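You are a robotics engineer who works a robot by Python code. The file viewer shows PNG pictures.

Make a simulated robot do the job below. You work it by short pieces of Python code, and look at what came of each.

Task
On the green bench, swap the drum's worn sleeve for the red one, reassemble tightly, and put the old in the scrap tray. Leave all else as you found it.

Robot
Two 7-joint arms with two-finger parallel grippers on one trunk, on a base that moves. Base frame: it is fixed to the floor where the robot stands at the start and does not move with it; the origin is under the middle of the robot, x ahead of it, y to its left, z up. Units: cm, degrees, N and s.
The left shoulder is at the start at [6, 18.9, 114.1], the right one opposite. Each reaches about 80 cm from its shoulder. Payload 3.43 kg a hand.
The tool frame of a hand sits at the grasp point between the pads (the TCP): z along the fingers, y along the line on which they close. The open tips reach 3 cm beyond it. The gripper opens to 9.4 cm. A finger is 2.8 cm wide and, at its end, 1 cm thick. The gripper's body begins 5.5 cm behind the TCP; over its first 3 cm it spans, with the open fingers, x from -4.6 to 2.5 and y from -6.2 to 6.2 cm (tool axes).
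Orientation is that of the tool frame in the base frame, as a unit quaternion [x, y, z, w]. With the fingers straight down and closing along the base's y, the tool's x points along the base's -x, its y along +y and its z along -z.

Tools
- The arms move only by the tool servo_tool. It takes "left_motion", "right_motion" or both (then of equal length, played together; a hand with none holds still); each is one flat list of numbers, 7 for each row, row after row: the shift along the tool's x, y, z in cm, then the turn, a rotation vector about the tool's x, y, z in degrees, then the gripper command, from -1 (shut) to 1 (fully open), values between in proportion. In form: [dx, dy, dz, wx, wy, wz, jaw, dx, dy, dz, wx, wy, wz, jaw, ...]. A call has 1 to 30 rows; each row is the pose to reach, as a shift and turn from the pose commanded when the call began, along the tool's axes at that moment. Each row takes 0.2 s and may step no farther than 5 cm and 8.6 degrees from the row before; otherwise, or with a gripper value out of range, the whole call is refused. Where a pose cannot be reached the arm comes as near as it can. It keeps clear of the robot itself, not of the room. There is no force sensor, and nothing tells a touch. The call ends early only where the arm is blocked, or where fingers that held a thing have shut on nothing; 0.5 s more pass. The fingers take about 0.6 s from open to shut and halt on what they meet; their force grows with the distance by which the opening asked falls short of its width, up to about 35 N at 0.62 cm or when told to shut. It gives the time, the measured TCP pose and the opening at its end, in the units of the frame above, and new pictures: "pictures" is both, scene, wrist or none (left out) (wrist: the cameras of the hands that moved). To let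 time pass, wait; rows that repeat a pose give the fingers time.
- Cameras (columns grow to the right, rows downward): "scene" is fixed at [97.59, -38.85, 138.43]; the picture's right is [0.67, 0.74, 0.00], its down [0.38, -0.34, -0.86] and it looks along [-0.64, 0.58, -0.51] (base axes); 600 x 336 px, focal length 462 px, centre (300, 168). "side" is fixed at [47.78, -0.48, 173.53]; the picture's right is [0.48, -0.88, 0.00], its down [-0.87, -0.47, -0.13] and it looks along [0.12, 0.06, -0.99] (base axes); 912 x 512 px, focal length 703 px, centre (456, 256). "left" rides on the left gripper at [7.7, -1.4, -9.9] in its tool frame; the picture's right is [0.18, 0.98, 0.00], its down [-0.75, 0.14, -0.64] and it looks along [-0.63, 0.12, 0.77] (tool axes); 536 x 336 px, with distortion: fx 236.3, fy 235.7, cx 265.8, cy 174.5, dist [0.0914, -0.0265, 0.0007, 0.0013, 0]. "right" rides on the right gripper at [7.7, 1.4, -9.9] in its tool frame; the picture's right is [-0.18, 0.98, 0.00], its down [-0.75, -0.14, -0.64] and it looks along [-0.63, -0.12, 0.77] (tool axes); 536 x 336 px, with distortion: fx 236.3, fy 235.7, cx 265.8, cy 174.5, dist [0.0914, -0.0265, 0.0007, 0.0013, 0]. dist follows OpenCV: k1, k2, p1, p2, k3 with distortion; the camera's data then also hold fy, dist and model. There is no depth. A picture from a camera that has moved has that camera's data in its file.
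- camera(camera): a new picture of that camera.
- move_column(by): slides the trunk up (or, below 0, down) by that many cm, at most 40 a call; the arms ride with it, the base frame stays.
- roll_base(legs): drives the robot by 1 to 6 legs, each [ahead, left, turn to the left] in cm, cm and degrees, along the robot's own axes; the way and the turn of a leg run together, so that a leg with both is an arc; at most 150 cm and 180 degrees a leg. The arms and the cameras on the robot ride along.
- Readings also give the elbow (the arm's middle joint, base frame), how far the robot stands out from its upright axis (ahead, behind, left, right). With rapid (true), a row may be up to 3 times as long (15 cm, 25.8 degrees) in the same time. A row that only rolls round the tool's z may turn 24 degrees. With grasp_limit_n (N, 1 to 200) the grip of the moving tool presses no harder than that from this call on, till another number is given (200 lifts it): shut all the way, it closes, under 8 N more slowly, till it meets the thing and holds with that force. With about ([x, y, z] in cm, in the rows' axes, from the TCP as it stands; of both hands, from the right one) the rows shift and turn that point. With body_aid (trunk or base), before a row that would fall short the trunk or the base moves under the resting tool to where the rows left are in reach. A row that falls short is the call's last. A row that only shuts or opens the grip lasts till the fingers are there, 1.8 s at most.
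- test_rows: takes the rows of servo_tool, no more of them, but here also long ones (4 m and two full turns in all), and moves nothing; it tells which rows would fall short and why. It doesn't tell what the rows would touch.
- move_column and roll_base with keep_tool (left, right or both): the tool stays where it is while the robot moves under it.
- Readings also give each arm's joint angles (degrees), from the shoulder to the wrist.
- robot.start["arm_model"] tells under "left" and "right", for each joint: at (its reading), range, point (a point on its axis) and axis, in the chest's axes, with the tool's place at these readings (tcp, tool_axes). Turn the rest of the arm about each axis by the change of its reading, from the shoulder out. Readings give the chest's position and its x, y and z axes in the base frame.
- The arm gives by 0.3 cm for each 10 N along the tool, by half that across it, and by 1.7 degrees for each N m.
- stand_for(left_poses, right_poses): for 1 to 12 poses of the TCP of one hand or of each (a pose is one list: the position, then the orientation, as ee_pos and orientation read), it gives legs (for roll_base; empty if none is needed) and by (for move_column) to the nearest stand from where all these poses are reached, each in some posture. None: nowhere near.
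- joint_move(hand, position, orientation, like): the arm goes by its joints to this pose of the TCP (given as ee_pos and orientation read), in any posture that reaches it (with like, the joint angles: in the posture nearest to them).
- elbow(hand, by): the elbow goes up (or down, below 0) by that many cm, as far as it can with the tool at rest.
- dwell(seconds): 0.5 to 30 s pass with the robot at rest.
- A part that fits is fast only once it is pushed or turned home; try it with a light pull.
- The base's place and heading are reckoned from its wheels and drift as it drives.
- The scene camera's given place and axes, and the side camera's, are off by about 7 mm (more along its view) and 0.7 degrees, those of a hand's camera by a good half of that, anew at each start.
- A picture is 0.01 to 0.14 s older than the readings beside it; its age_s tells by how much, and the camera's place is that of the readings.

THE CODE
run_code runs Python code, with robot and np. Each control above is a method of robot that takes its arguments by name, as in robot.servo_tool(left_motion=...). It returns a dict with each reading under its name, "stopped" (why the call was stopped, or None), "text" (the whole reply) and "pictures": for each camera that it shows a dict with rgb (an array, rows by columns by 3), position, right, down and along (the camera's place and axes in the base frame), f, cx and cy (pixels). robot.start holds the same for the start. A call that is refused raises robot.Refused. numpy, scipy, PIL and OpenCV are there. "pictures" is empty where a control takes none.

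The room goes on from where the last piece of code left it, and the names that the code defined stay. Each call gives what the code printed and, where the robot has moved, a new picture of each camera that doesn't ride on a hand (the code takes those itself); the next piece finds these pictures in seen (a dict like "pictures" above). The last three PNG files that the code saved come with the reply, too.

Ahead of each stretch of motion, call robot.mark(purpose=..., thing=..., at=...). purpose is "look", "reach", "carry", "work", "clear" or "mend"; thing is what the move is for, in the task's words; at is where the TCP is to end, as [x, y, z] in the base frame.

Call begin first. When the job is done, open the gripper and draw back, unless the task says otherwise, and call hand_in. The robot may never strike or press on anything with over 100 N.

Request:
begin()

```text
The code runs in /workdir/runs/start0.
time_s: 0.0
left_ee_pos: [49.75, 24.18, 105.35]
left_orientation: [0.0, 1.0, -0.001, -0.002]
left_finger_gap: 9.37
left_joint angles: [7.0, 28.8, 7.6, 88.6, 0.0, 55.0, -7.0]
left_elbow: [25.6, 21.17, 138.67]
right_ee_pos: [33.55, -9.88, 105.94]
right_orientation: [0.0, 1.0, 0.0, -0.001]
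right_finger_gap: 9.43
right_joint angles: [-18.2, 0.2, 16.8, 120.3, 0.0, 42.7, 18.3]
right_elbow: [13.66, -16.27, 144.14]
trunk travel left (down, up): [-71.3, 27.7]
robot x, y, heading: [-0.08, 0.21, 0.0]
stands out: [54.4, 23.0, 30.5, 27.1]
chest position: [0.2, -0.02, 114.04]
chest axes: [[1.0, 0.0, -0.0014], [0.0, 1.0, -0.0004], [0.0014, 0.0004, 1.0]]
at 0 s; pictures: scene, side
```

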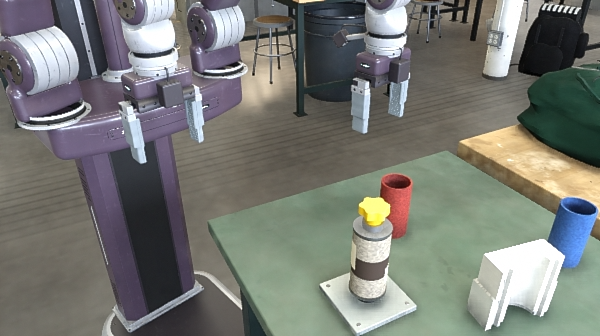

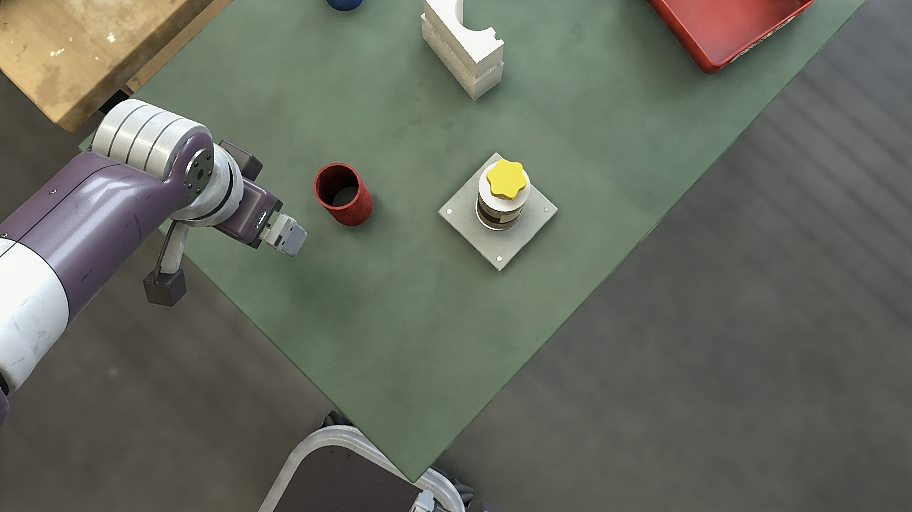

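```python
from PIL import Image
import json
print(robot.start.keys())
print({k:v for k,v in robot.start.items() if k not in ('pictures','text')})
P={}
for c in ['scene','side','left','right']:
    r=robot.camera(camera=c)
    P[c]=r['pictures'][c]
    print(c,{k:v for k,v in P[c].items() if k!='rgb'})
def crop(p,box,s,name):
    im=Image.fromarray(np.asarray(p['rgb']).astype(np.uint8)).crop(box)
    im=im.resize((int(im.width*s),int(im.height*s)),Image.BICUBIC); im.save(name)
crop(P['scene'],(300,160,450,336),6,'a.png')
crop(P['side'],(420,130,580,290),6,'b.png')
Image.fromarray(np.vstack([P['left']['rgb'],P['right']['rgb']]).astype(np.uint8)).resize((1072,1344),Image.BICUBIC).save('c.png')
```

```text
dict_keys(['stopped', 'text', 'time_s', 'left_ee_pos', 'left_orientation', 'left_finger_gap', 'left_joint angles', 'left_elbow', 'right_ee_pos', 'right_orientation', 'right_finger_gap', 'right_joint angles', 'right_elbow', 'trunk travel left (down, up)', 'robot x, y, heading', 'stands out', 'chest position', 'chest axes', 'pictures', 'arm_model'])
{'stopped': None, 'time_s': 0.0, 'left_ee_pos': [49.75, 24.18, 105.35], 'left_orientation': [0.0, 1.0, -0.001, -0.002], 'left_finger_gap': 9.37, 'left_joint angles': [7.0, 28.8, 7.6, 88.6, 0.0, 55.0, -7.0], 'left_elbow': [25.6, 21.17, 138.67], 'right_ee_pos': [33.55, -9.88, 105.94], 'right_orientation': [0.0, 1.0, 0.0, -0.001], 'right_finger_gap': 9.43, 'right_joint angles': [-18.2, 0.2, 16.8, 120.3, 0.0, 42.7, 18.3], 'right_elbow': [13.66, -16.27, 144.14], 'trunk travel left (down, up)': [-71.3, 27.7], 'robot x, y, heading': [-0.08, 0.21, 0.0], 'stands out': [54.4, 23.0, 30.5, 27.1], 'chest position': [0.2, -0.02, 114.04], 'chest axes': [[1.0, 0.0, -0.0014], [0.0, 1.0, -0.0004], [0.0014, 0.0004, 1.0]], 'arm_model': {'left': {'at':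 [7.02, 28.81, 7.58, 88.63, 0.0, 54.96, -7.03], 'range': [[-129.0, 129.0], [-18.0, 155.0], [-26.0, 95.0], [2.0, 147.0], [-164.0, 164.0], [-115.0, 55.0], [-172.0, 172.0]], 'point': [[5.85, 18.85, -9.94], [5.84, 18.84, 0.06], [13.41, 19.77, 13.98], [25.52, 21.26, 24.72], [34.53, 22.37, 22.6], [49.49, 24.22, 12.07], [49.51, 24.22, 5.07]], 'axis': [[-0.0014, -0.0004, 1.0], [-0.1223, 0.9925, 0.0002], [-0.1223, 0.9925, 0.0002], [-0.1223, 0.9925, 0.0002], [-0.8136, -0.1004, 0.5727], [-0.1223, 0.9925, 0.0002], [-0.0018, -0.0004, 1.0]], 'slides': [False, False, False, False, False, False, False], 'tcp': [49.53, 24.23, -8.43], 'tool_axes': [[-1.0, 0.0001, -0.0018], [0.0, 1.0, 0.0004], [0.0018, 0.0004, -1.0]]}, 'right': {'at': [-18.25, 0.21, 16.8, 120.29, -0.02, 42.68, 18.26], 'range': [[-129.0, 129.0], [-18.0, 155.0], [-26.0, 95.0], [2.0, 147.0], [-164.0, 164.0], [-115.0, 55.0], [-172.0, 172.0]], 'point': [[5.85, -18.92, -9.96], [5.84, -18.92, 0.04], [5.87, -18.91, 15.92], [13.41, -16.42, 30.1], [21.41, -13.79, 26.1], [33.28, -9.88, 12.6], [33.29, -9.87, 5.6]], 'axis': [[0.0014, 0.0004, -1.0], [-0.3131, 0.9497, -0.0001], [-0.3131, 0.9497, -0.0001], [-0.3131, 0.9497, -0.0001], [0.6451, 0.2126, -0.7339], [-0.3133, 0.9496, -0.0003], [0.0019, 0.0003, -1.0]], 'slides': [False, False, False, False, False, False, False], 'tcp': [33.32, -9.87, -7.9], 'tool_axes': [[-1.0, 0.0, -0.0019], [0.0, 1.0, 0.0003], [0.0019, 0.0003, -1.0]]}}}
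scene {'position': array([ 97.59, -38.85, 138.43]), 'right': array([0.6698, 0.7425, 0.    ]), 'down': array([ 0.3755, -0.3388, -0.8627]), 'along': array([-0.6406,  0.5778, -0.5058]), 'f': 461.6, 'cx': 300.0, 'cy': 168.0, 'age_s': 0.096}
side {'position': array([ 47.78,  -0.48, 173.53]), 'right': array([ 0.4762, -0.8793,  0.    ]), 'down': array([-0.8716, -0.472 , -0.1325]), 'along': array([ 0.1165,  0.0631, -0.9912]), 'f': 703.4, 'cx': 456.0, 'cy': 256.0, 'age_s': 0.099}
left {'position': array([ 42.12,  22.85, 115.31]), 'right': array([-1.828e-01,  9.832e-01, -7.000e-04]), 'down': array([0.7537, 0.1405, 0.6419]), 'along': array([ 0.6313,  0.1168, -0.7668]), 'f': 236.3, 'cx': 265.8, 'cy': 174.5, 'fy': 235.7, 'dist': array([ 0.0914, -0.0265,  0.0007,  0.0013,  0.    ]), 'model': 'radial', 'age_s': 0.037}
right {'position': array([ 25.8 ,  -8.37, 115.96]), 'right': array([ 0.1833,  0.9831, -0.0013]), 'down': array([ 0.7554, -0.14  ,  0.64  ]), 'along': array([ 0.6291, -0.1183, -0.7684]), 'f': 236.3, 'cx': 265.8, 'cy': 174.5, 'fy': 235.7, 'dist': array([ 0.0914, -0.0265,  0.0007,  0.0013,  0.    ]), 'model': 'radial', 'age_s': 0.02}
at 0 s; pictures: a.png, b.png, c.png
```

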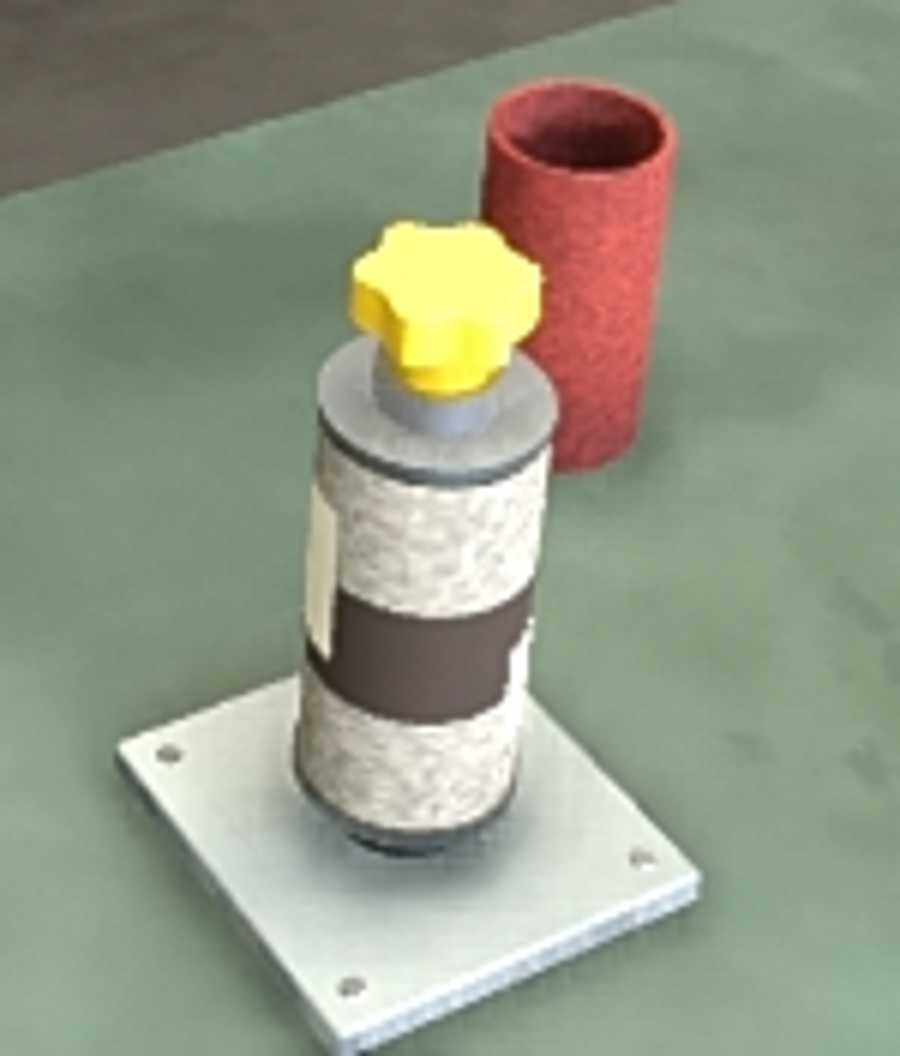

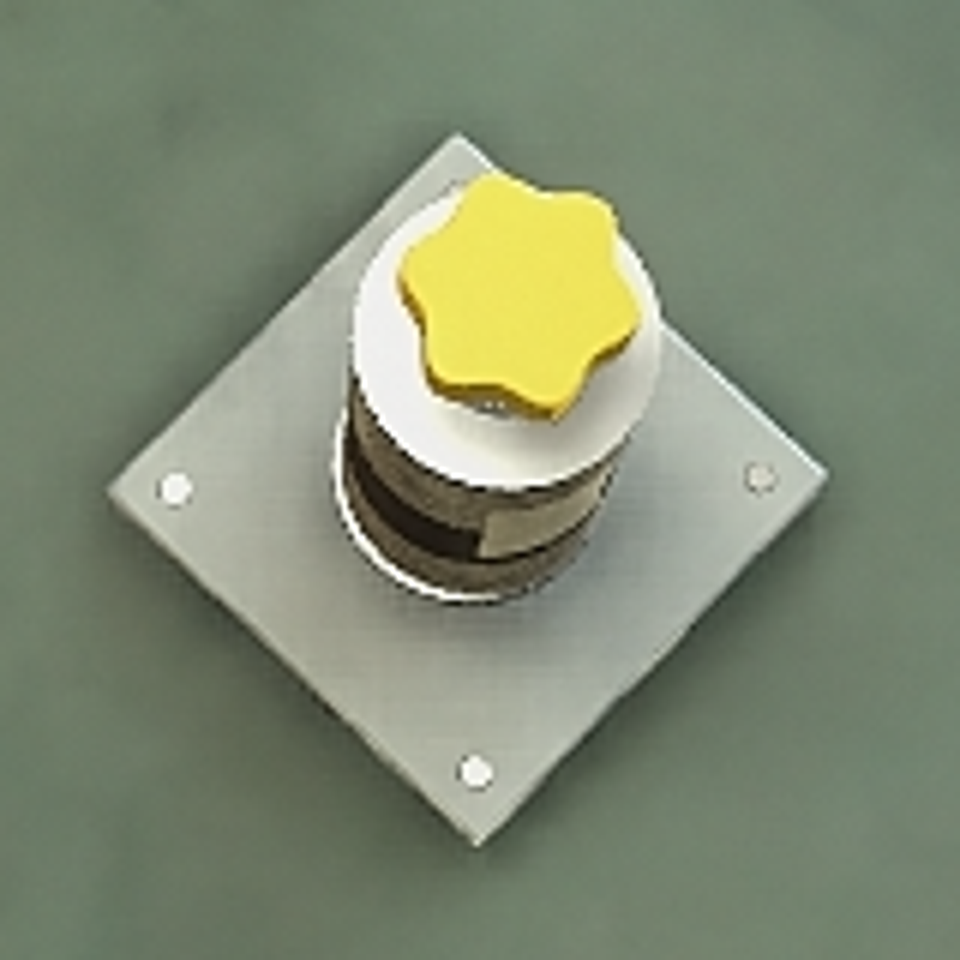

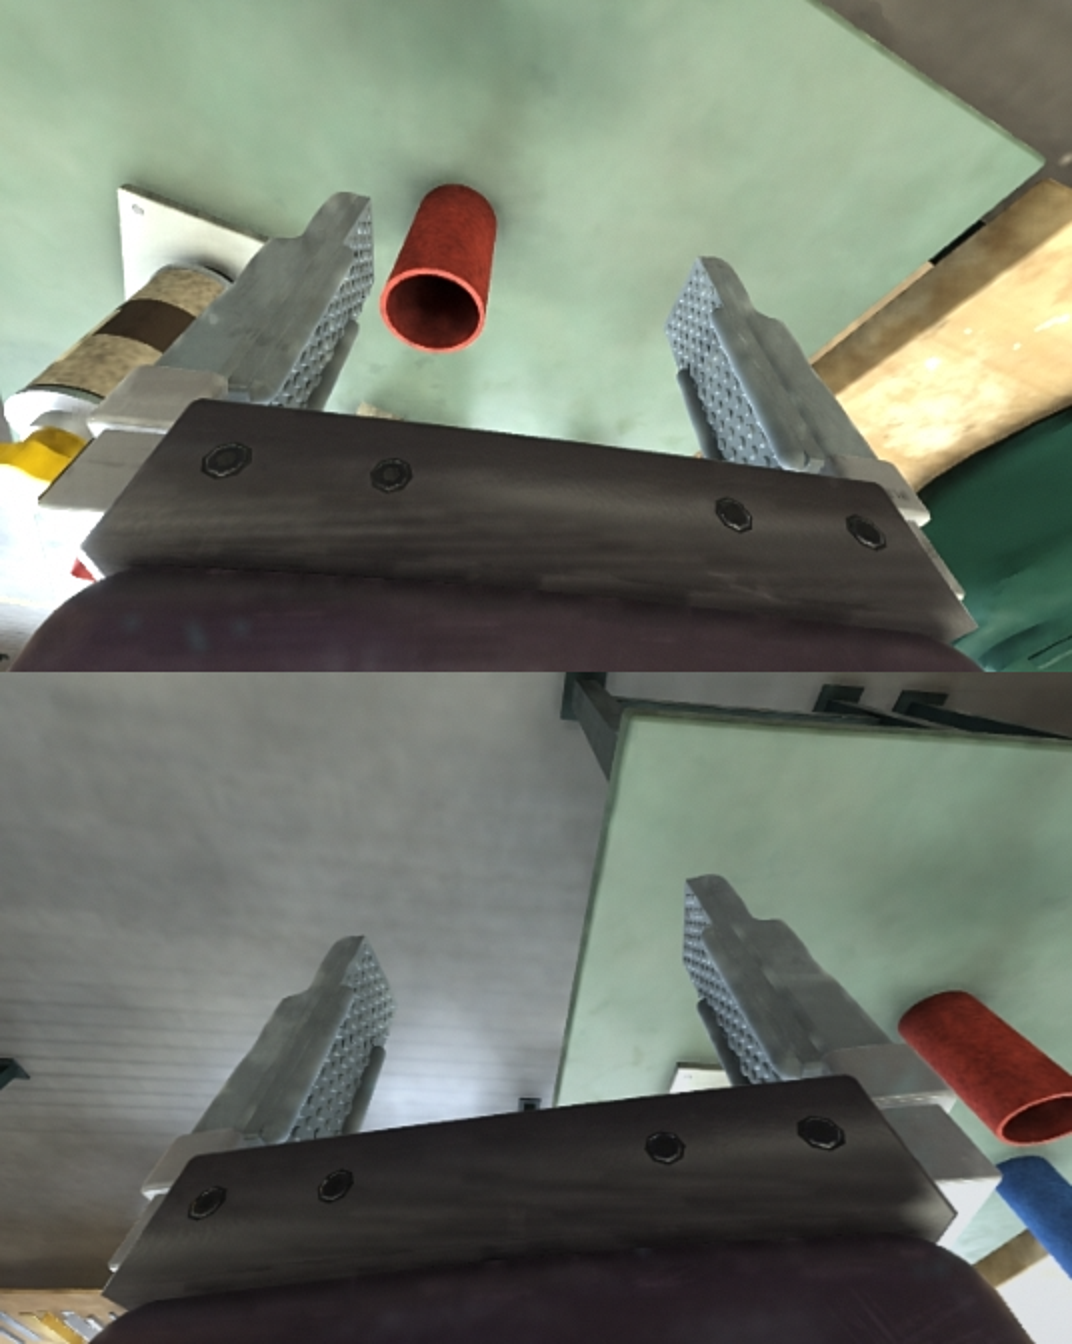

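```python
import cv2
from scipy.spatial.transform import Rotation as Rot
from scipy.optimize import least_squares
def cam_R(p): return np.array([p['right'],p['down'],p['along']],float)
def K_of(p): return np.array([[p['f'],0,p['cx']],[0,p.get('fy',p['f']),p['cy']],[0,0,1.]])
def ray(p,u,v):
    if 'dist' in p:
        xy=cv2.undistortPointsIter(np.array([[[u,v]]],float),K_of(p),np.array(p['dist'],float),None,None,(3,50,1e-9))[0,0]
    else: xy=[(u-p['cx'])/p['f'],(v-p['cy'])/p['f']]
    d=cam_R(p).T@np.array([xy[0],xy[1],1]); return np.array(p['position'],float),d/np.linalg.norm(d)
def proj(p,X):
    X=np.atleast_2d(np.array(X,float)); c=(X-p['position'])@cam_R(p).T
    x=c[:,0]/c[:,2]; y=c[:,1]/c[:,2]
    if 'dist' in p:
        k1,k2,p1,p2,k3=p['dist']; r2=x*x+y*y; g=1+k1*r2+k2*r2*r2+k3*r2**3
        x,y=x*g+2*p1*x*y+p2*(r2+2*x*x), y*g+p1*(r2+2*y*y)+2*p2*x*y
    return np.stack([p['f']*x+p['cx'],p.get('fy',p['f'])*y+p['cy']],1)
def onz(p,u,v,z):
    o,d=ray(p,u,v); return o+d*(z-o[2])/d[2]
def tri(*obs):
    A=np.zeros((3,3));b=np.zeros(3);rs=[]
    for p,u,v in obs:
        o,d=ray(p,u,v);M=np.eye(3)-np.outer(d,d);A+=M;b+=M@o;rs.append((o,M))
    X=np.linalg.solve(A,b); return X.round(2),[round(float(np.linalg.norm(M@(X-o))),2) for o,M in rs]
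sc=lambda x,y:(P['scene'],300+x/6,160+y/6)
sd=lambda x,y:(P['side'],420+x/6,130+y/6)
lf=lambda x,y:(P['left'],x/2,y/2)
rt=lambda x,y:(P['right'],x/2,(y-672)/2)
print('bolt near',tri(sc(168,753),sd(476,772),lf(138,209),rt(688,1077)))
print('bolt near',tri(sc(168,753),sd(476,772)))
print('bolt near',tri(lf(138,209),rt(688,1077)))
print('bolt right',tri(sc(351,987),sd(760,478)))
print('bolt far',tri(sc(642,858),sd(460,194)))
print('knob top',tri(sc(447,271),sd(521,288)))
print('red top',tri(sc(580,127),(P['side'],337,186),lf(434,310)))
print('table corner',tri((P['scene'],208,220),(P['side'],416,482),rt(626,712)))
print('table corner2',tri((P['scene'],448,150.5),(P['side'],79,146),lf(1044,162)))
crop(P['side'],(290,140,400,250),8,'a.png')
crop(P['side'],(400,0,912,150),2.5,'b.png')
crop(P['scene'],(440,170,600,336),6,'c.png')
```

```text
bolt near (array([60.44,  0.22, 85.02]), [0.38, 0.09, 0.29, 0.27])
bolt near (array([60.57,  0.28, 85.33]), [0.17, 0.17])
bolt near (array([6.042e+01, 4.000e-02, 8.483e+01]), [0.2, 0.2])
bolt right (array([69.03, -2.05, 85.44]), [0.21, 0.21])
bolt far (array([71.36,  6.39, 85.61]), [0.12, 0.12])
knob top (array([ 65.91,   3.35, 102.17]), [0.05, 0.05])
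red top (array([57.48, 20.41, 94.85]), [0.12, 0.18, 0.18])
table corner (array([31.13, -3.72, 83.69]), [0.4, 0.14, 0.34])
table corner2 (array([47.44, 55.39, 84.48]), [0.15, 0.13, 0.19])
at 0 s; pictures: a.png, b.png, c.png
```

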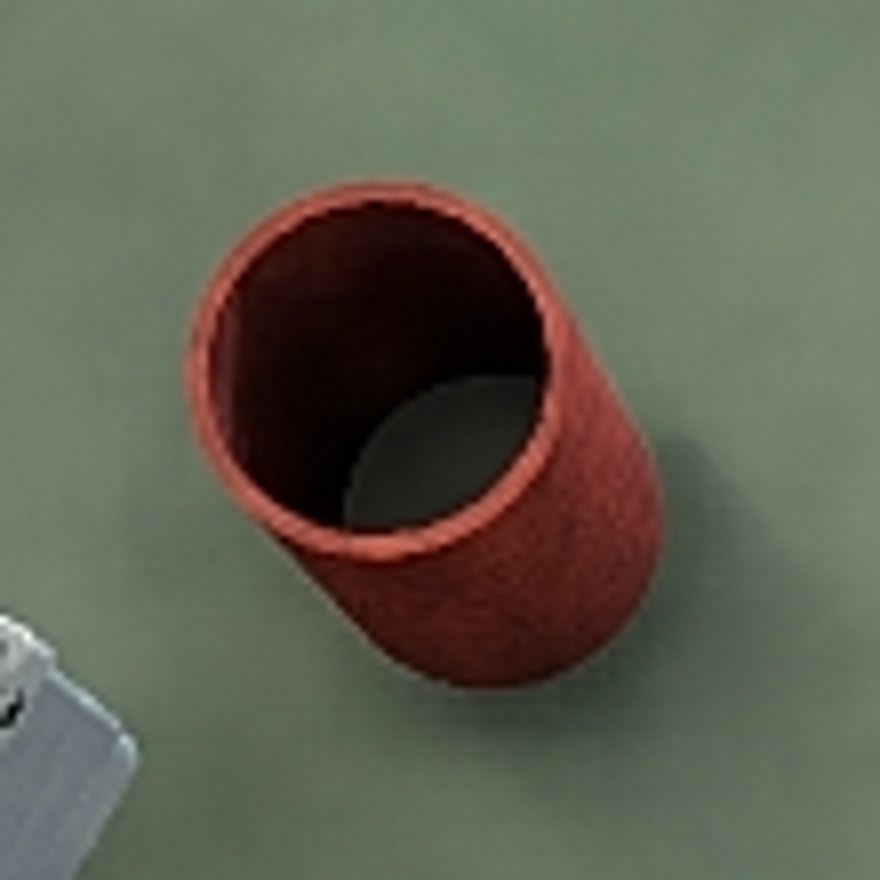

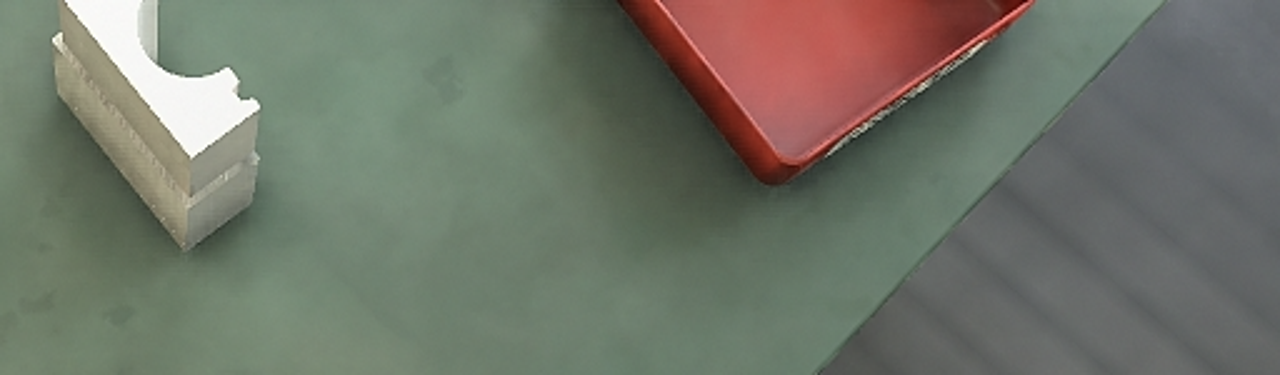

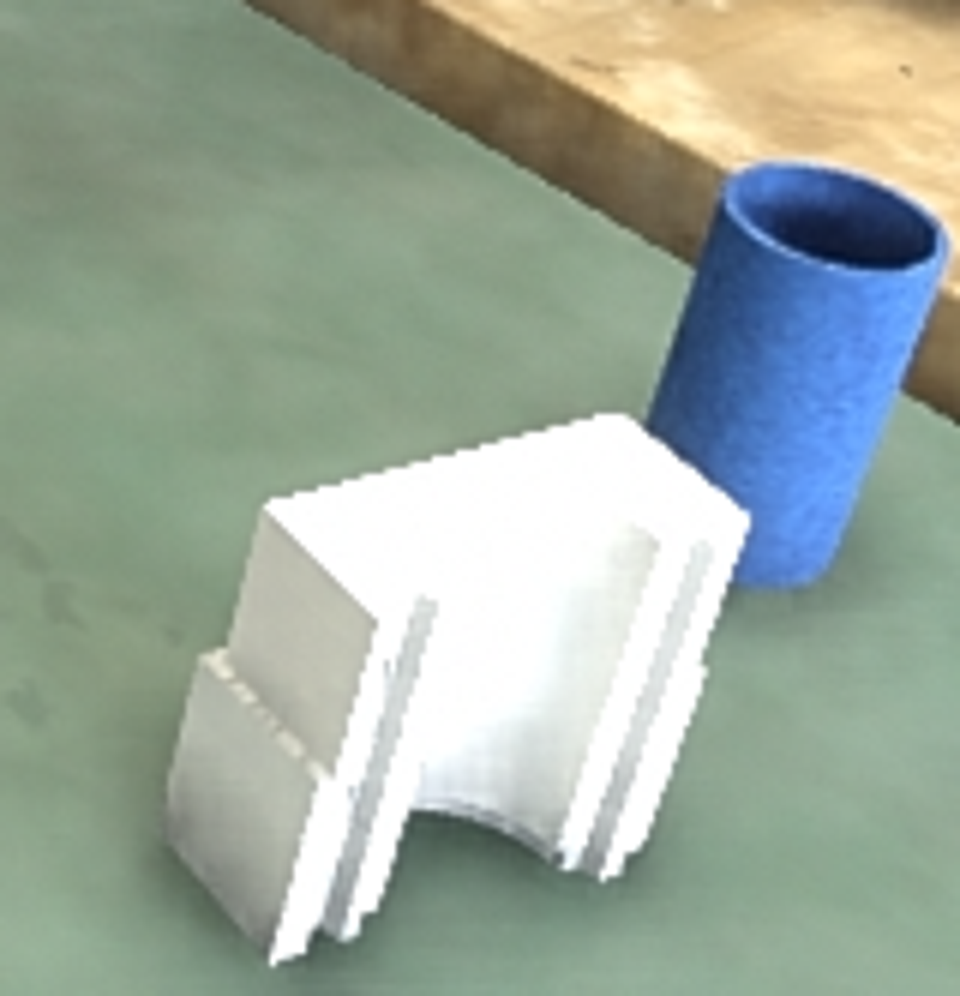

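```python
S=P['side'];C=P['scene']
for n,(u,v) in dict(tray_corner=(709,73),tray_l=(648,0),edge1=(866,0),edge0=(416,482),white=(474,100),white2=(422,38),blue=(345,10)).items(): print(n,onz(S,u,v,84.3).round(1))
print(onz(S,716,66,88),onz(S,814,0,88))
def avg(c,n=12):
    ims=[robot.camera(camera=c)['pictures'][c] for i in range(n)]
    p=dict(ims[-1]);p['rgb']=np.mean([i['rgb'] for i in ims],0);return p
Sa=avg('side');Ca=avg('scene')
# rectify the label
src=np.float32([[722,62],[812,2],[817,9],[727,69]])+np.float32([[-5,-7],[-5,-7],[2,2],[2,2]]);dst=np.float32([[0,0],[1100,0],[1100,600],[0,600]])
M=cv2.getPerspectiveTransform(src,dst)
Image.fromarray(cv2.warpPerspective(Sa['rgb'].astype(np.uint8),M,(1100,600),flags=cv2.INTER_CUBIC)).save('a.png')
crop(Ca,(335,185,410,260),14,'b.png')
crop(P['left'],(0,80,140,336),5,'c.png')
```

```text
tray_corner [ 95.8 -12.6  84.3]
tray_l [101.1  -1.   84.3]
edge1 [115.1 -26.8  84.3]
edge0 [31.3 -3.8 84.3]
white [77.7 13.  84.3]
white2 [81.9 23.2 84.3]
blue [80.5 34.2 84.3]
[ 95.04330717 -12.51383227  88.        ] [109.10195556 -19.76713711  88.        ]
at 0 s; pictures: a.png, b.png, c.png
```

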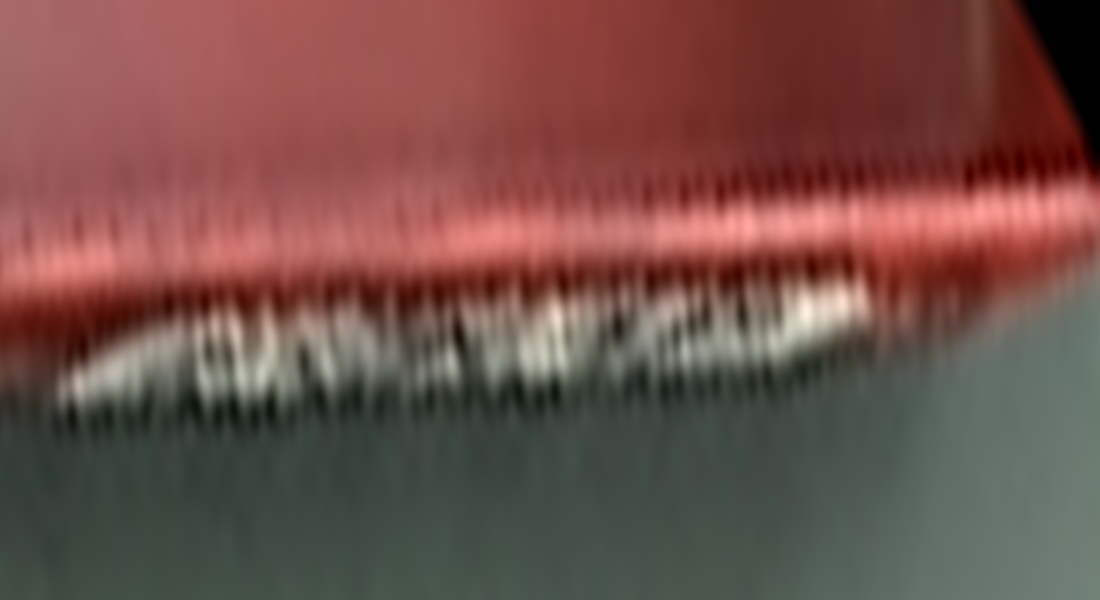

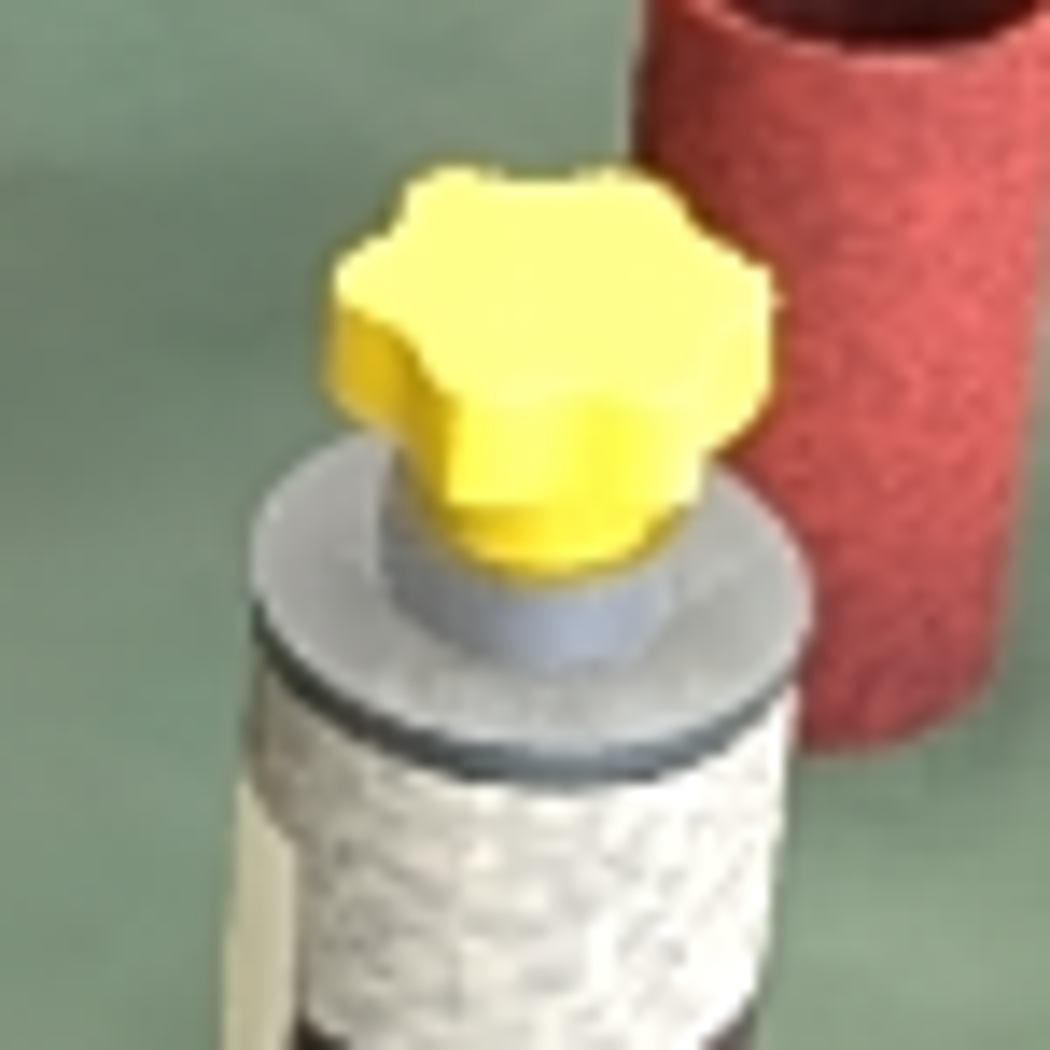

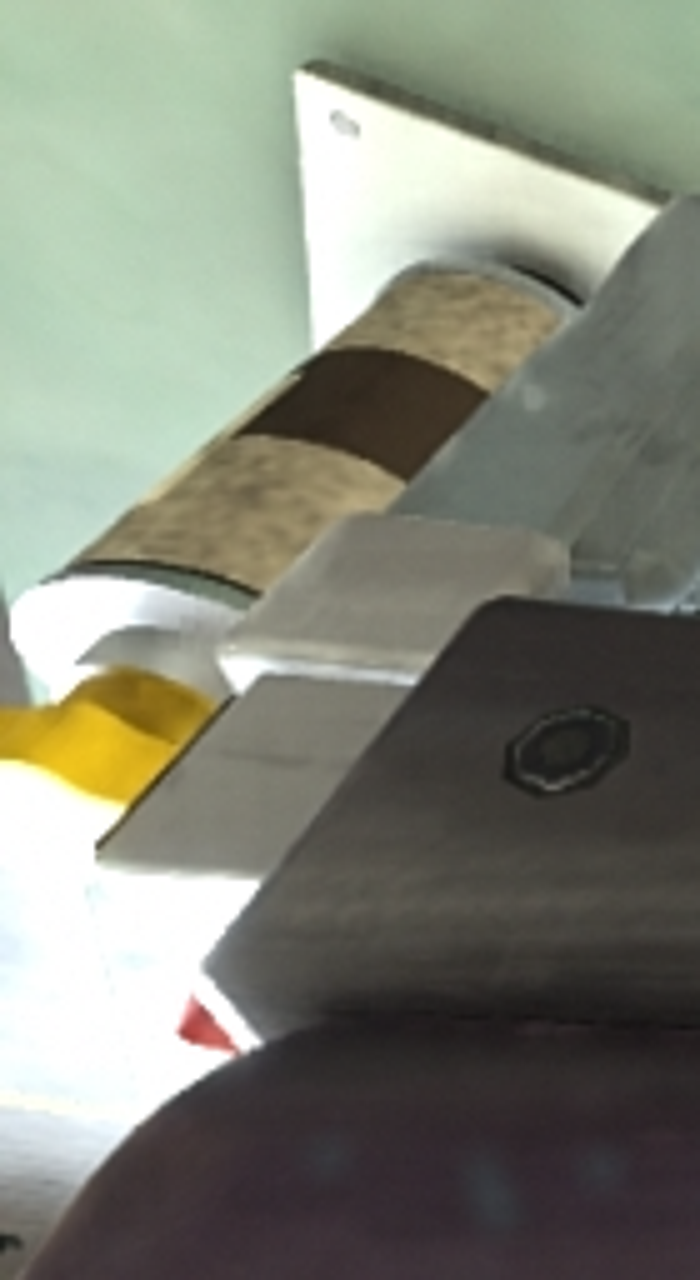

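```python
from PIL import ImageDraw
Rr=P['right']
print('leg foot',onz(Rr,562/2,(718-672)/2,0).round(1),'far foot',onz(Rr,530/2,(1103-672)/2,0).round(1),'other',onz(Rr,15/2,(1070-672)/2,0).round(1))
print('floor seen',[onz(Rr,u,v,0).round(0)[:2] for u,v in [(0,0),(0,100),(0,250),(150,220),(270,0)]])
lob=[(489,174),(604,200),(641,316),(555,403),(440,378),(399,266)]
L=np.array([onz(*sd(*l),102.1) for l in lob]);c=L.mean(0);print(c,np.linalg.norm(L-c,axis=1).round(2),np.degrees(np.arctan2(*(L-c)[:,[1,0]].T)).round(1))
def circ(c,r,z,n=72):
    t=np.linspace(0,2*np.pi,n);return np.stack([c[0]+r*np.cos(t),c[1]+r*np.sin(t),np.full(n,z)],1)
def overlay(p,box,s,curves,name=None,off=0.0):
    im=Image.fromarray(np.clip(np.asarray(p['rgb']),0,255).astype(np.uint8)).crop(box)
    im=im.resize((int(im.width*s),int(im.height*s)),Image.BICUBIC);d=ImageDraw.Draw(im)
    for X in curves:
        uv=(proj(p,X)+off-box[:2])*s
        for a in uv: d.ellipse([a[0]-1,a[1]-1,a[0]+1,a[1]+1],fill=(255,0,255))
    if name: im.save(name)
    return im
D=np.array([65.9,3.32])
cs=[circ(D,2.1,102.15),circ(D,2.1,100.85),circ(D,1.25,99.7),circ(D,1.5,99.7),circ(D,1.5,98.6),circ(D,2.8,98.6),circ(D,2.8,98.2),circ(D,2.8,87.7),circ([57.5,20.4],2.65,95),circ([57.5,20.4],2.65,84.5)]
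overlay(Ca,(320,165,430,315),8,cs,'a.png');overlay(Sa,(300,140,570,280),5,cs,'b.png')
AM=robot.start['arm_model']
def fk(h,q):
    m=AM[h];p=np.array(m['tcp'],float);R=np.array(m['tool_axes'],float).T
    for i in range(6,-1,-1):
        a=np.array(m['axis'][i]);r=Rot.from_rotvec(a/np.linalg.norm(a)*np.radians(q[i]-m['at'][i])).as_matrix();o=np.array(m['point'][i])
        p=o+r@(p-o);R=r@R
    return p,R
def Rdown(yaw): return (Rot.from_euler('z',yaw,degrees=True)*Rot.from_quat([0,1,0,0])).as_matrix()
def ik(h,p,R,q0=None):
    m=AM[h];lo,hi=np.array(m['range']).T;q0=np.clip(np.array(m['at'] if q0 is None else q0,float),lo+.1,hi-.1)
    def f(q):
        a,b=fk(h,q);return np.r_[a-p,np.degrees(Rot.from_matrix(b@R.T).as_rotvec())*.5,(q-q0)*1e-3]
    s=least_squares(f,q0,bounds=(lo,hi));return s.x.round(0),round(np.linalg.norm(s.fun[:6]),2)
for cz in (120,124):
  base=np.array([49.5,-35.7,cz]);Rb=Rot.from_euler('z',90,degrees=True).as_matrix()
  for h,p in [('left',[66,3.3,103]),('left',[66,3.3,110]),('right',[66,3.3,97]),('right',[66,3.3,115]),('right',[57.5,20.4,93]),('right',[57.5,20.4,102]),('right',[106,-8,92]),('right',[104,-8,106])]:
    print(cz,h,p,ik(h,Rb.T@(np.array(p)-base),Rdown(0)))
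```

```text
leg foot [42.6 -5.4  0. ] far foot [159.8 -34.1   0. ] other [ 110.3 -196.3    0. ]
floor seen [array([  18., -109.]), array([  51., -143.]), array([ 159., -249.]), array([ 148., -119.]), array([35., -9.])]
[ 65.87195902   3.30033635 102.1       ] [2.12 2.15 2.12 2.09 2.12 2.16] [  43.2  -14.   -74.5 -136.   166.3  107.4]
120 left [66, 3.3, 103] (array([-47.,  44.,   9.,  78.,   0.,  49.,  47.]), np.float64(0.0))
120 left [66, 3.3, 110] (array([-47.,  46., -12.,  90.,   0.,  55.,  47.]), np.float64(0.82))
120 right [66, 3.3, 97] (array([ -4.,  24.,  28., 109.,  -0.,  20.,   4.]), np.float64(0.0))
120 right [66, 3.3, 115] (array([ -4.,   6.,  13., 110.,  -0.,  51.,   4.]), np.float64(0.0))
120 right [57.5, 20.4, 93] (array([-12.,  61.,   8.,  67.,  -0.,  45.,  12.]), np.float64(0.0))
120 right [57.5, 20.4, 102] (array([-12.,  51.,   6.,  69.,  -0.,  54.,  12.]), np.float64(0.0))
120 right [106, -8, 92] (array([ 60.,  47.,  18.,  86.,  -0.,  29., -60.]), np.float64(0.0))
120 right [104, -8, 106] (array([ 58.,  28.,  14.,  94.,  -0.,  44., -58.]), np.float64(0.0))
124 left [66, 3.3, 103] (array([-47.,  48.,  10.,  78.,   0.,  45.,  47.]), np.float64(0.0))
124 left [66, 3.3, 110] (array([-47.,  41.,   7.,  78.,   0.,  53.,  47.]), np.float64(0.0))
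124 right [66, 3.3, 97] (array([ -4.,  29.,  30., 106.,  -0.,  14.,   4.]), np.float64(0.0))
124 right [66, 3.3, 115] (array([ -4.,   9.,  16., 112.,  -0.,  44.,   4.]), np.float64(0.0))
124 right [57.5, 20.4, 93] (array([-12.,  67.,   8.,  64.,  -0.,  42.,  12.]), np.float64(0.0))
124 right [57.5, 20.4, 102] (array([-12.,  55.,   7.,  69.,  -0.,  49.,  12.]), np.float64(0.0))
124 right [106, -8, 92] (array([ 60.,  52.,  19.,  83.,  -0.,  25., -60.]), np.float64(0.0))
124 right [104, -8, 106] (array([ 58.,  31.,  16.,  94.,  -0.,  38., -58.]), np.float64(0.0))
at 0 s; pictures: a.png, b.png
```

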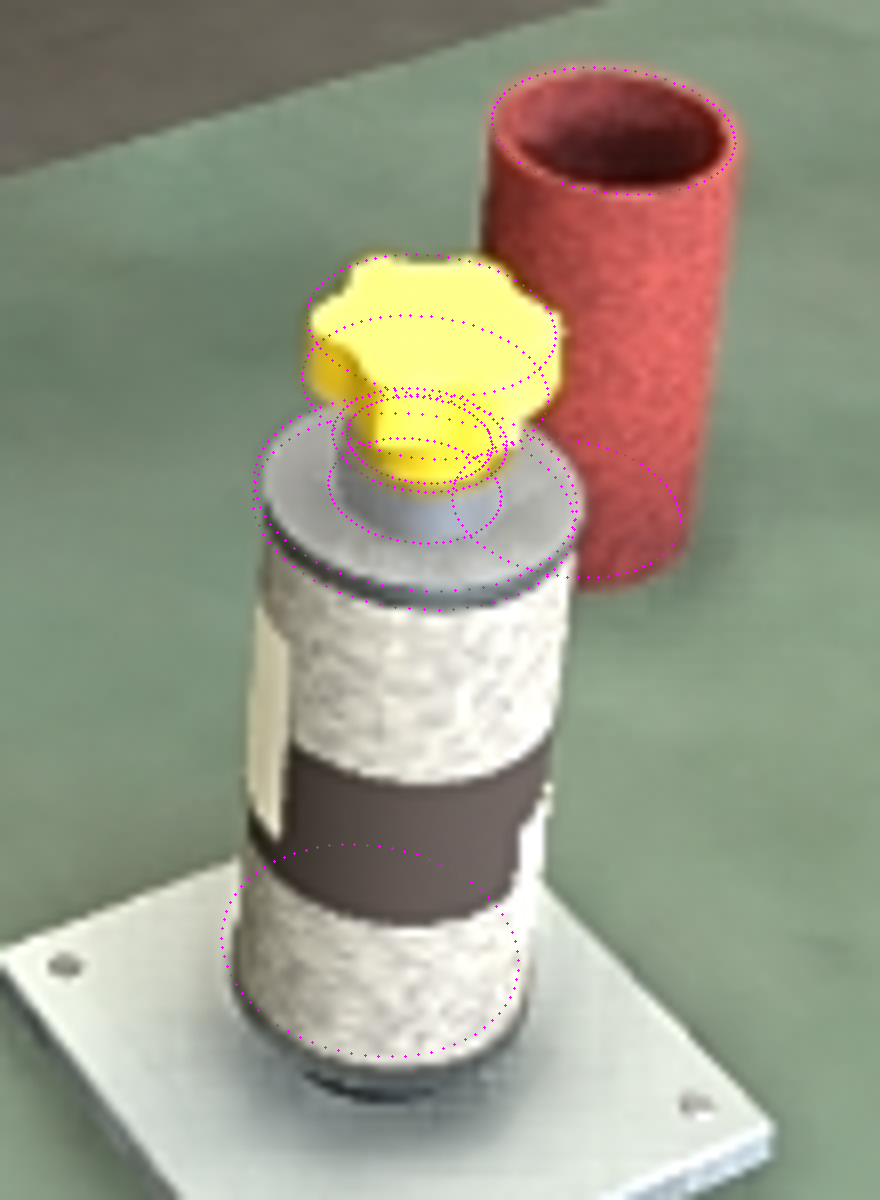

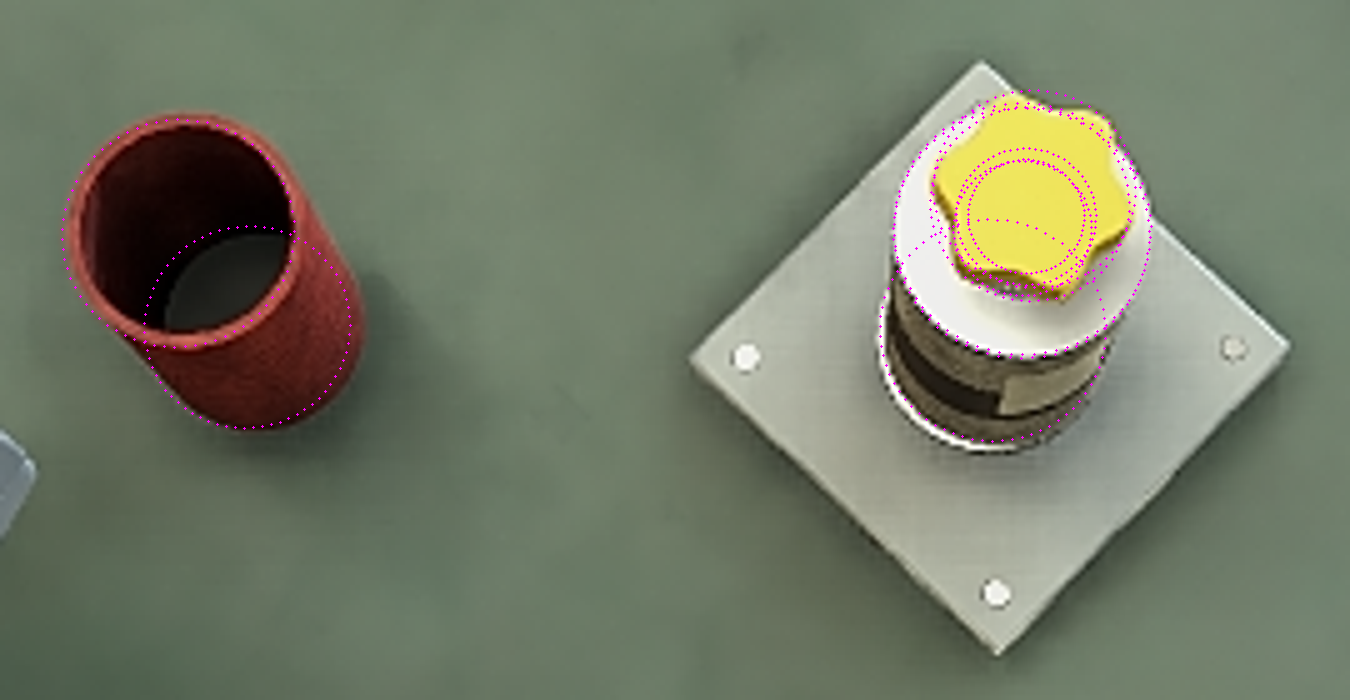

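```python
def twist(a,b):
    th=np.radians(a[2]);d=np.array(b[:2],float)-a[:2];t=np.array([[np.cos(th),np.sin(th)],[-np.sin(th),np.cos(th)]])@d
    w=np.radians(b[2]-a[2])
    if abs(w)<1e-6: return [float(t[0]),float(t[1]),0.]
    V=np.array([[np.sin(w),-(1-np.cos(w))],[1-np.cos(w),np.sin(w)]])/w
    v=np.linalg.solve(V,t);return [round(float(v[0]),1),round(float(v[1]),1),float(b[2]-a[2])]
legs=[twist([0,0,0],[15.2,-30.2,45]),twist([15.2,-30.2,45],[49.5,-35.7,90])];print(legs)
def show(r):
    global ST; ST=r
    print({k:r[k] for k in r if k not in('pictures','text','arm_model','chest axes','stands out','trunk travel left (down, up)','left_elbow','right_elbow')})
robot.mark(purpose='reach',thing="drum's knob",at=[25.3,14.1,115.4])
r=robot.move_column(by=10);show(r)
r=robot.roll_base(legs=legs);show(r);print(r['text'])
R1=avg('right',6);L1=avg('left',6)
Image.fromarray(np.vstack([L1['rgb'],R1['rgb']]).astype(np.uint8)).resize((1072,1344),Image.BICUBIC).save('c.png')
```

```text
[[2.6, -34.6, 45.0], [8.3, -34.7, 45.0]]
{'stopped': None, 'time_s': 1.8, 'left_ee_pos': [49.96, 24.2, 115.33], 'left_orientation': [0.0, 1.0, -0.001, -0.002], 'left_finger_gap': 9.37, 'left_joint angles': [7.0, 29.1, 7.2, 88.8, 0.0, 54.9, -7.0], 'right_ee_pos': [33.73, -9.7, 115.84], 'right_orientation': [0.0, 1.0, 0.0, -0.001], 'right_finger_gap': 9.43, 'right_joint angles': [-18.3, 0.1, 17.0, 120.2, 0.0, 42.7, 18.3], 'robot x, y, heading': [-0.08, 0.21, 0.0], 'chest position': [0.18, 0.1, 123.95]}
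{'stopped': None, 'time_s': 6.8, 'left_ee_pos': [25.7, 14.64, 115.48], 'left_orientation': [-0.705, 0.709, -0.001, 0.0], 'left_finger_gap': 9.37, 'left_joint angles': [7.0, 29.1, 7.2, 88.8, 0.0, 55.0, -7.0], 'right_ee_pos': [59.65, -1.61, 115.96], 'right_orientation': [-0.705, 0.709, 0.0, 0.0], 'right_finger_gap': 9.43, 'right_joint angles': [-18.2, 0.1, 17.0, 120.2, 0.0, 42.8, 18.3], 'robot x, y, heading': [49.2, -35.44, 89.8], 'chest position': [49.74, -35.11, 123.94]}
time_s: 6.8
left_ee_pos: [25.7, 14.64, 115.48]
left_orientation: [-0.705, 0.709, -0.001, 0.0]
left_finger_gap: 9.37
left_joint angles: [7.0, 29.1, 7.2, 88.8, 0.0, 55.0, -7.0]
left_elbow: [28.46, -9.37, 148.81]
right_ee_pos: [59.65, -1.61, 115.96]
right_orientation: [-0.705, 0.709, 0.0, 0.0]
right_finger_gap: 9.43
right_joint angles: [-18.2, 0.1, 17.0, 120.2, 0.0, 42.8, 18.3]
right_elbow: [65.8, -21.58, 154.06]
trunk travel left (down, up): [-81.3, 17.7]
robot x, y, heading: [49.2, -35.44, 89.8]
stands out: [54.5, 26.3, 30.4, 27.2]
chest position: [49.74, -35.11, 123.94]
chest axes: [[0.0043, 1.0, -0.0017], [-1.0, 0.0043, 0.0001], [0.0001, 0.0017, 1.0]]
at 7 s; pictures: scene, side, c.png
```

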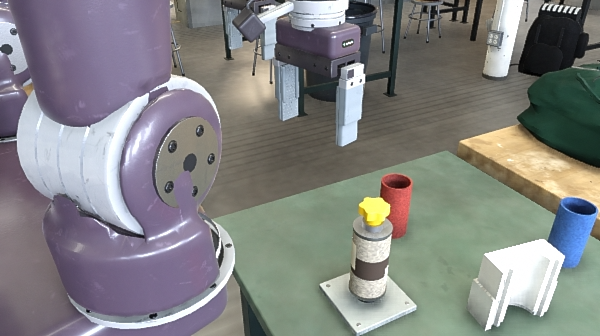

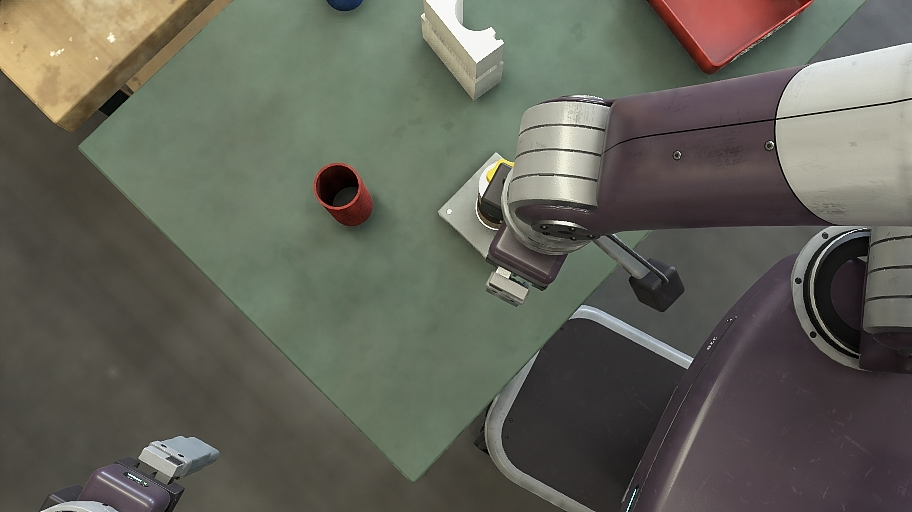

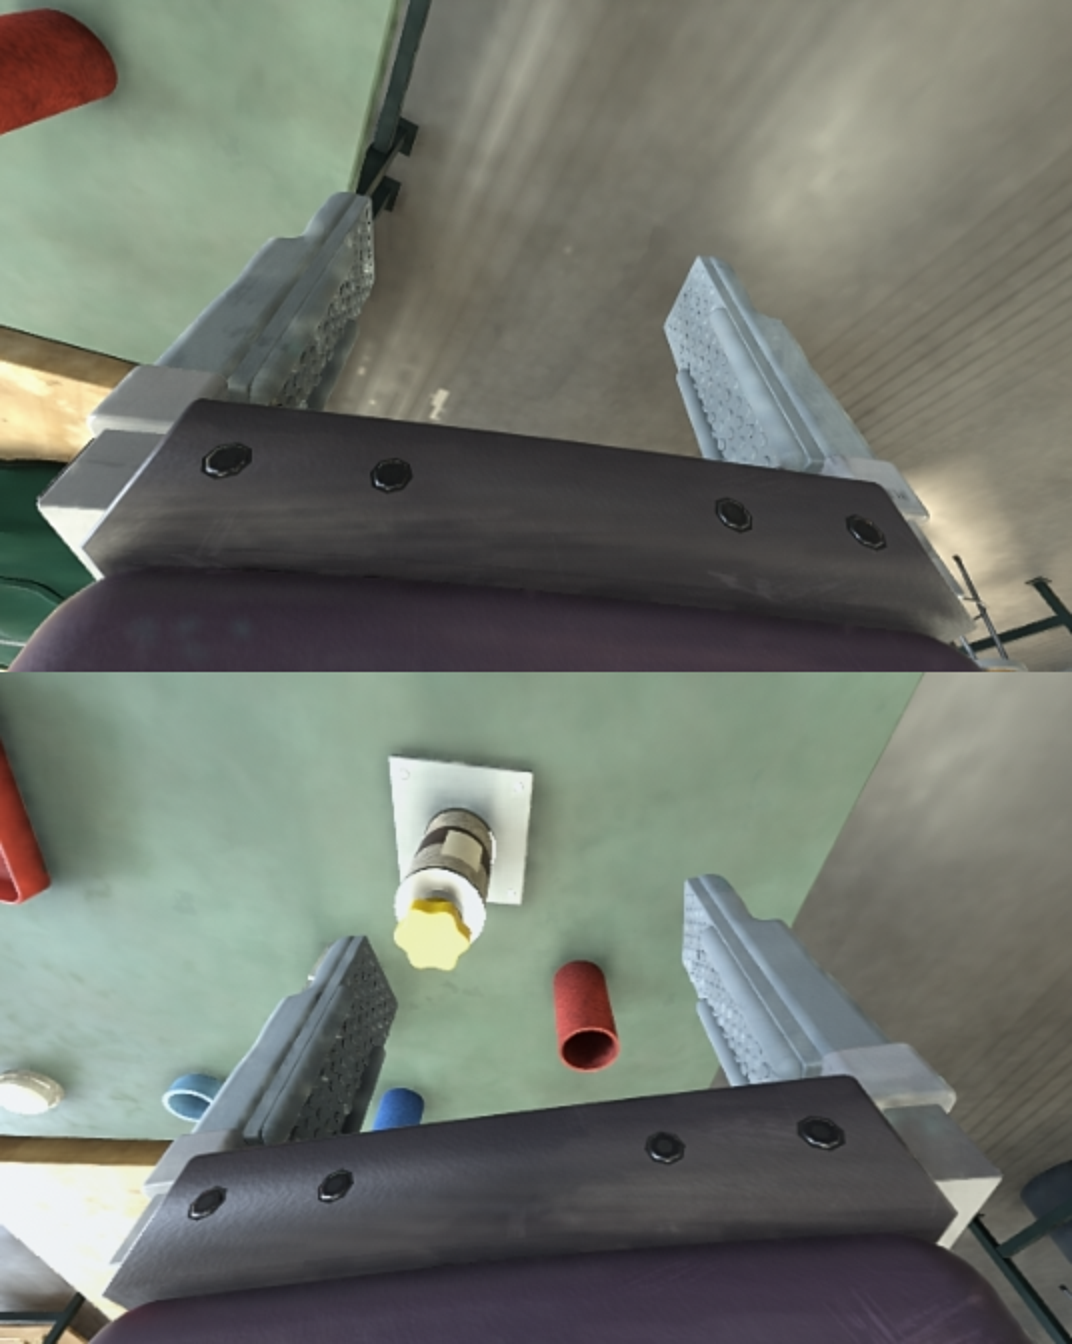

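```python
crop(R1,(180,30,280,160),8,'a.png')
def grid(p,boxes,s,name):
    ims=[]
    for b in boxes:
        im=Image.fromarray(np.clip(np.asarray(p['rgb']),0,255).astype(np.uint8)).crop(b);ims.append(np.array(im.resize((im.width*s,im.height*s),Image.BICUBIC)))
    Image.fromarray(np.hstack(ims)).save(name)
grid(R1,[(150,120,210,200),(325,90,385,170)],10,'b.png')
grid(L1,[(140,85,200,165),(320,115,380,195)],10,'c.png')
for n,(x,y,z) in dict(boltR=(405,775,85.1),boltN=(520,787,85.1),knob=(432,940,102),red=(589,1049,94.8)).items(): print(n,onz(R1,x/2,(y-672)/2,z).round(2))
```

```text
boltR [69.58 -2.06 85.1 ]
boltN [61.02  0.35 85.1 ]
knob [ 66.43   3.21 102.  ]
red [58.63 20.34 94.8 ]
at 7 s; pictures: a.png, b.png, c.png
```

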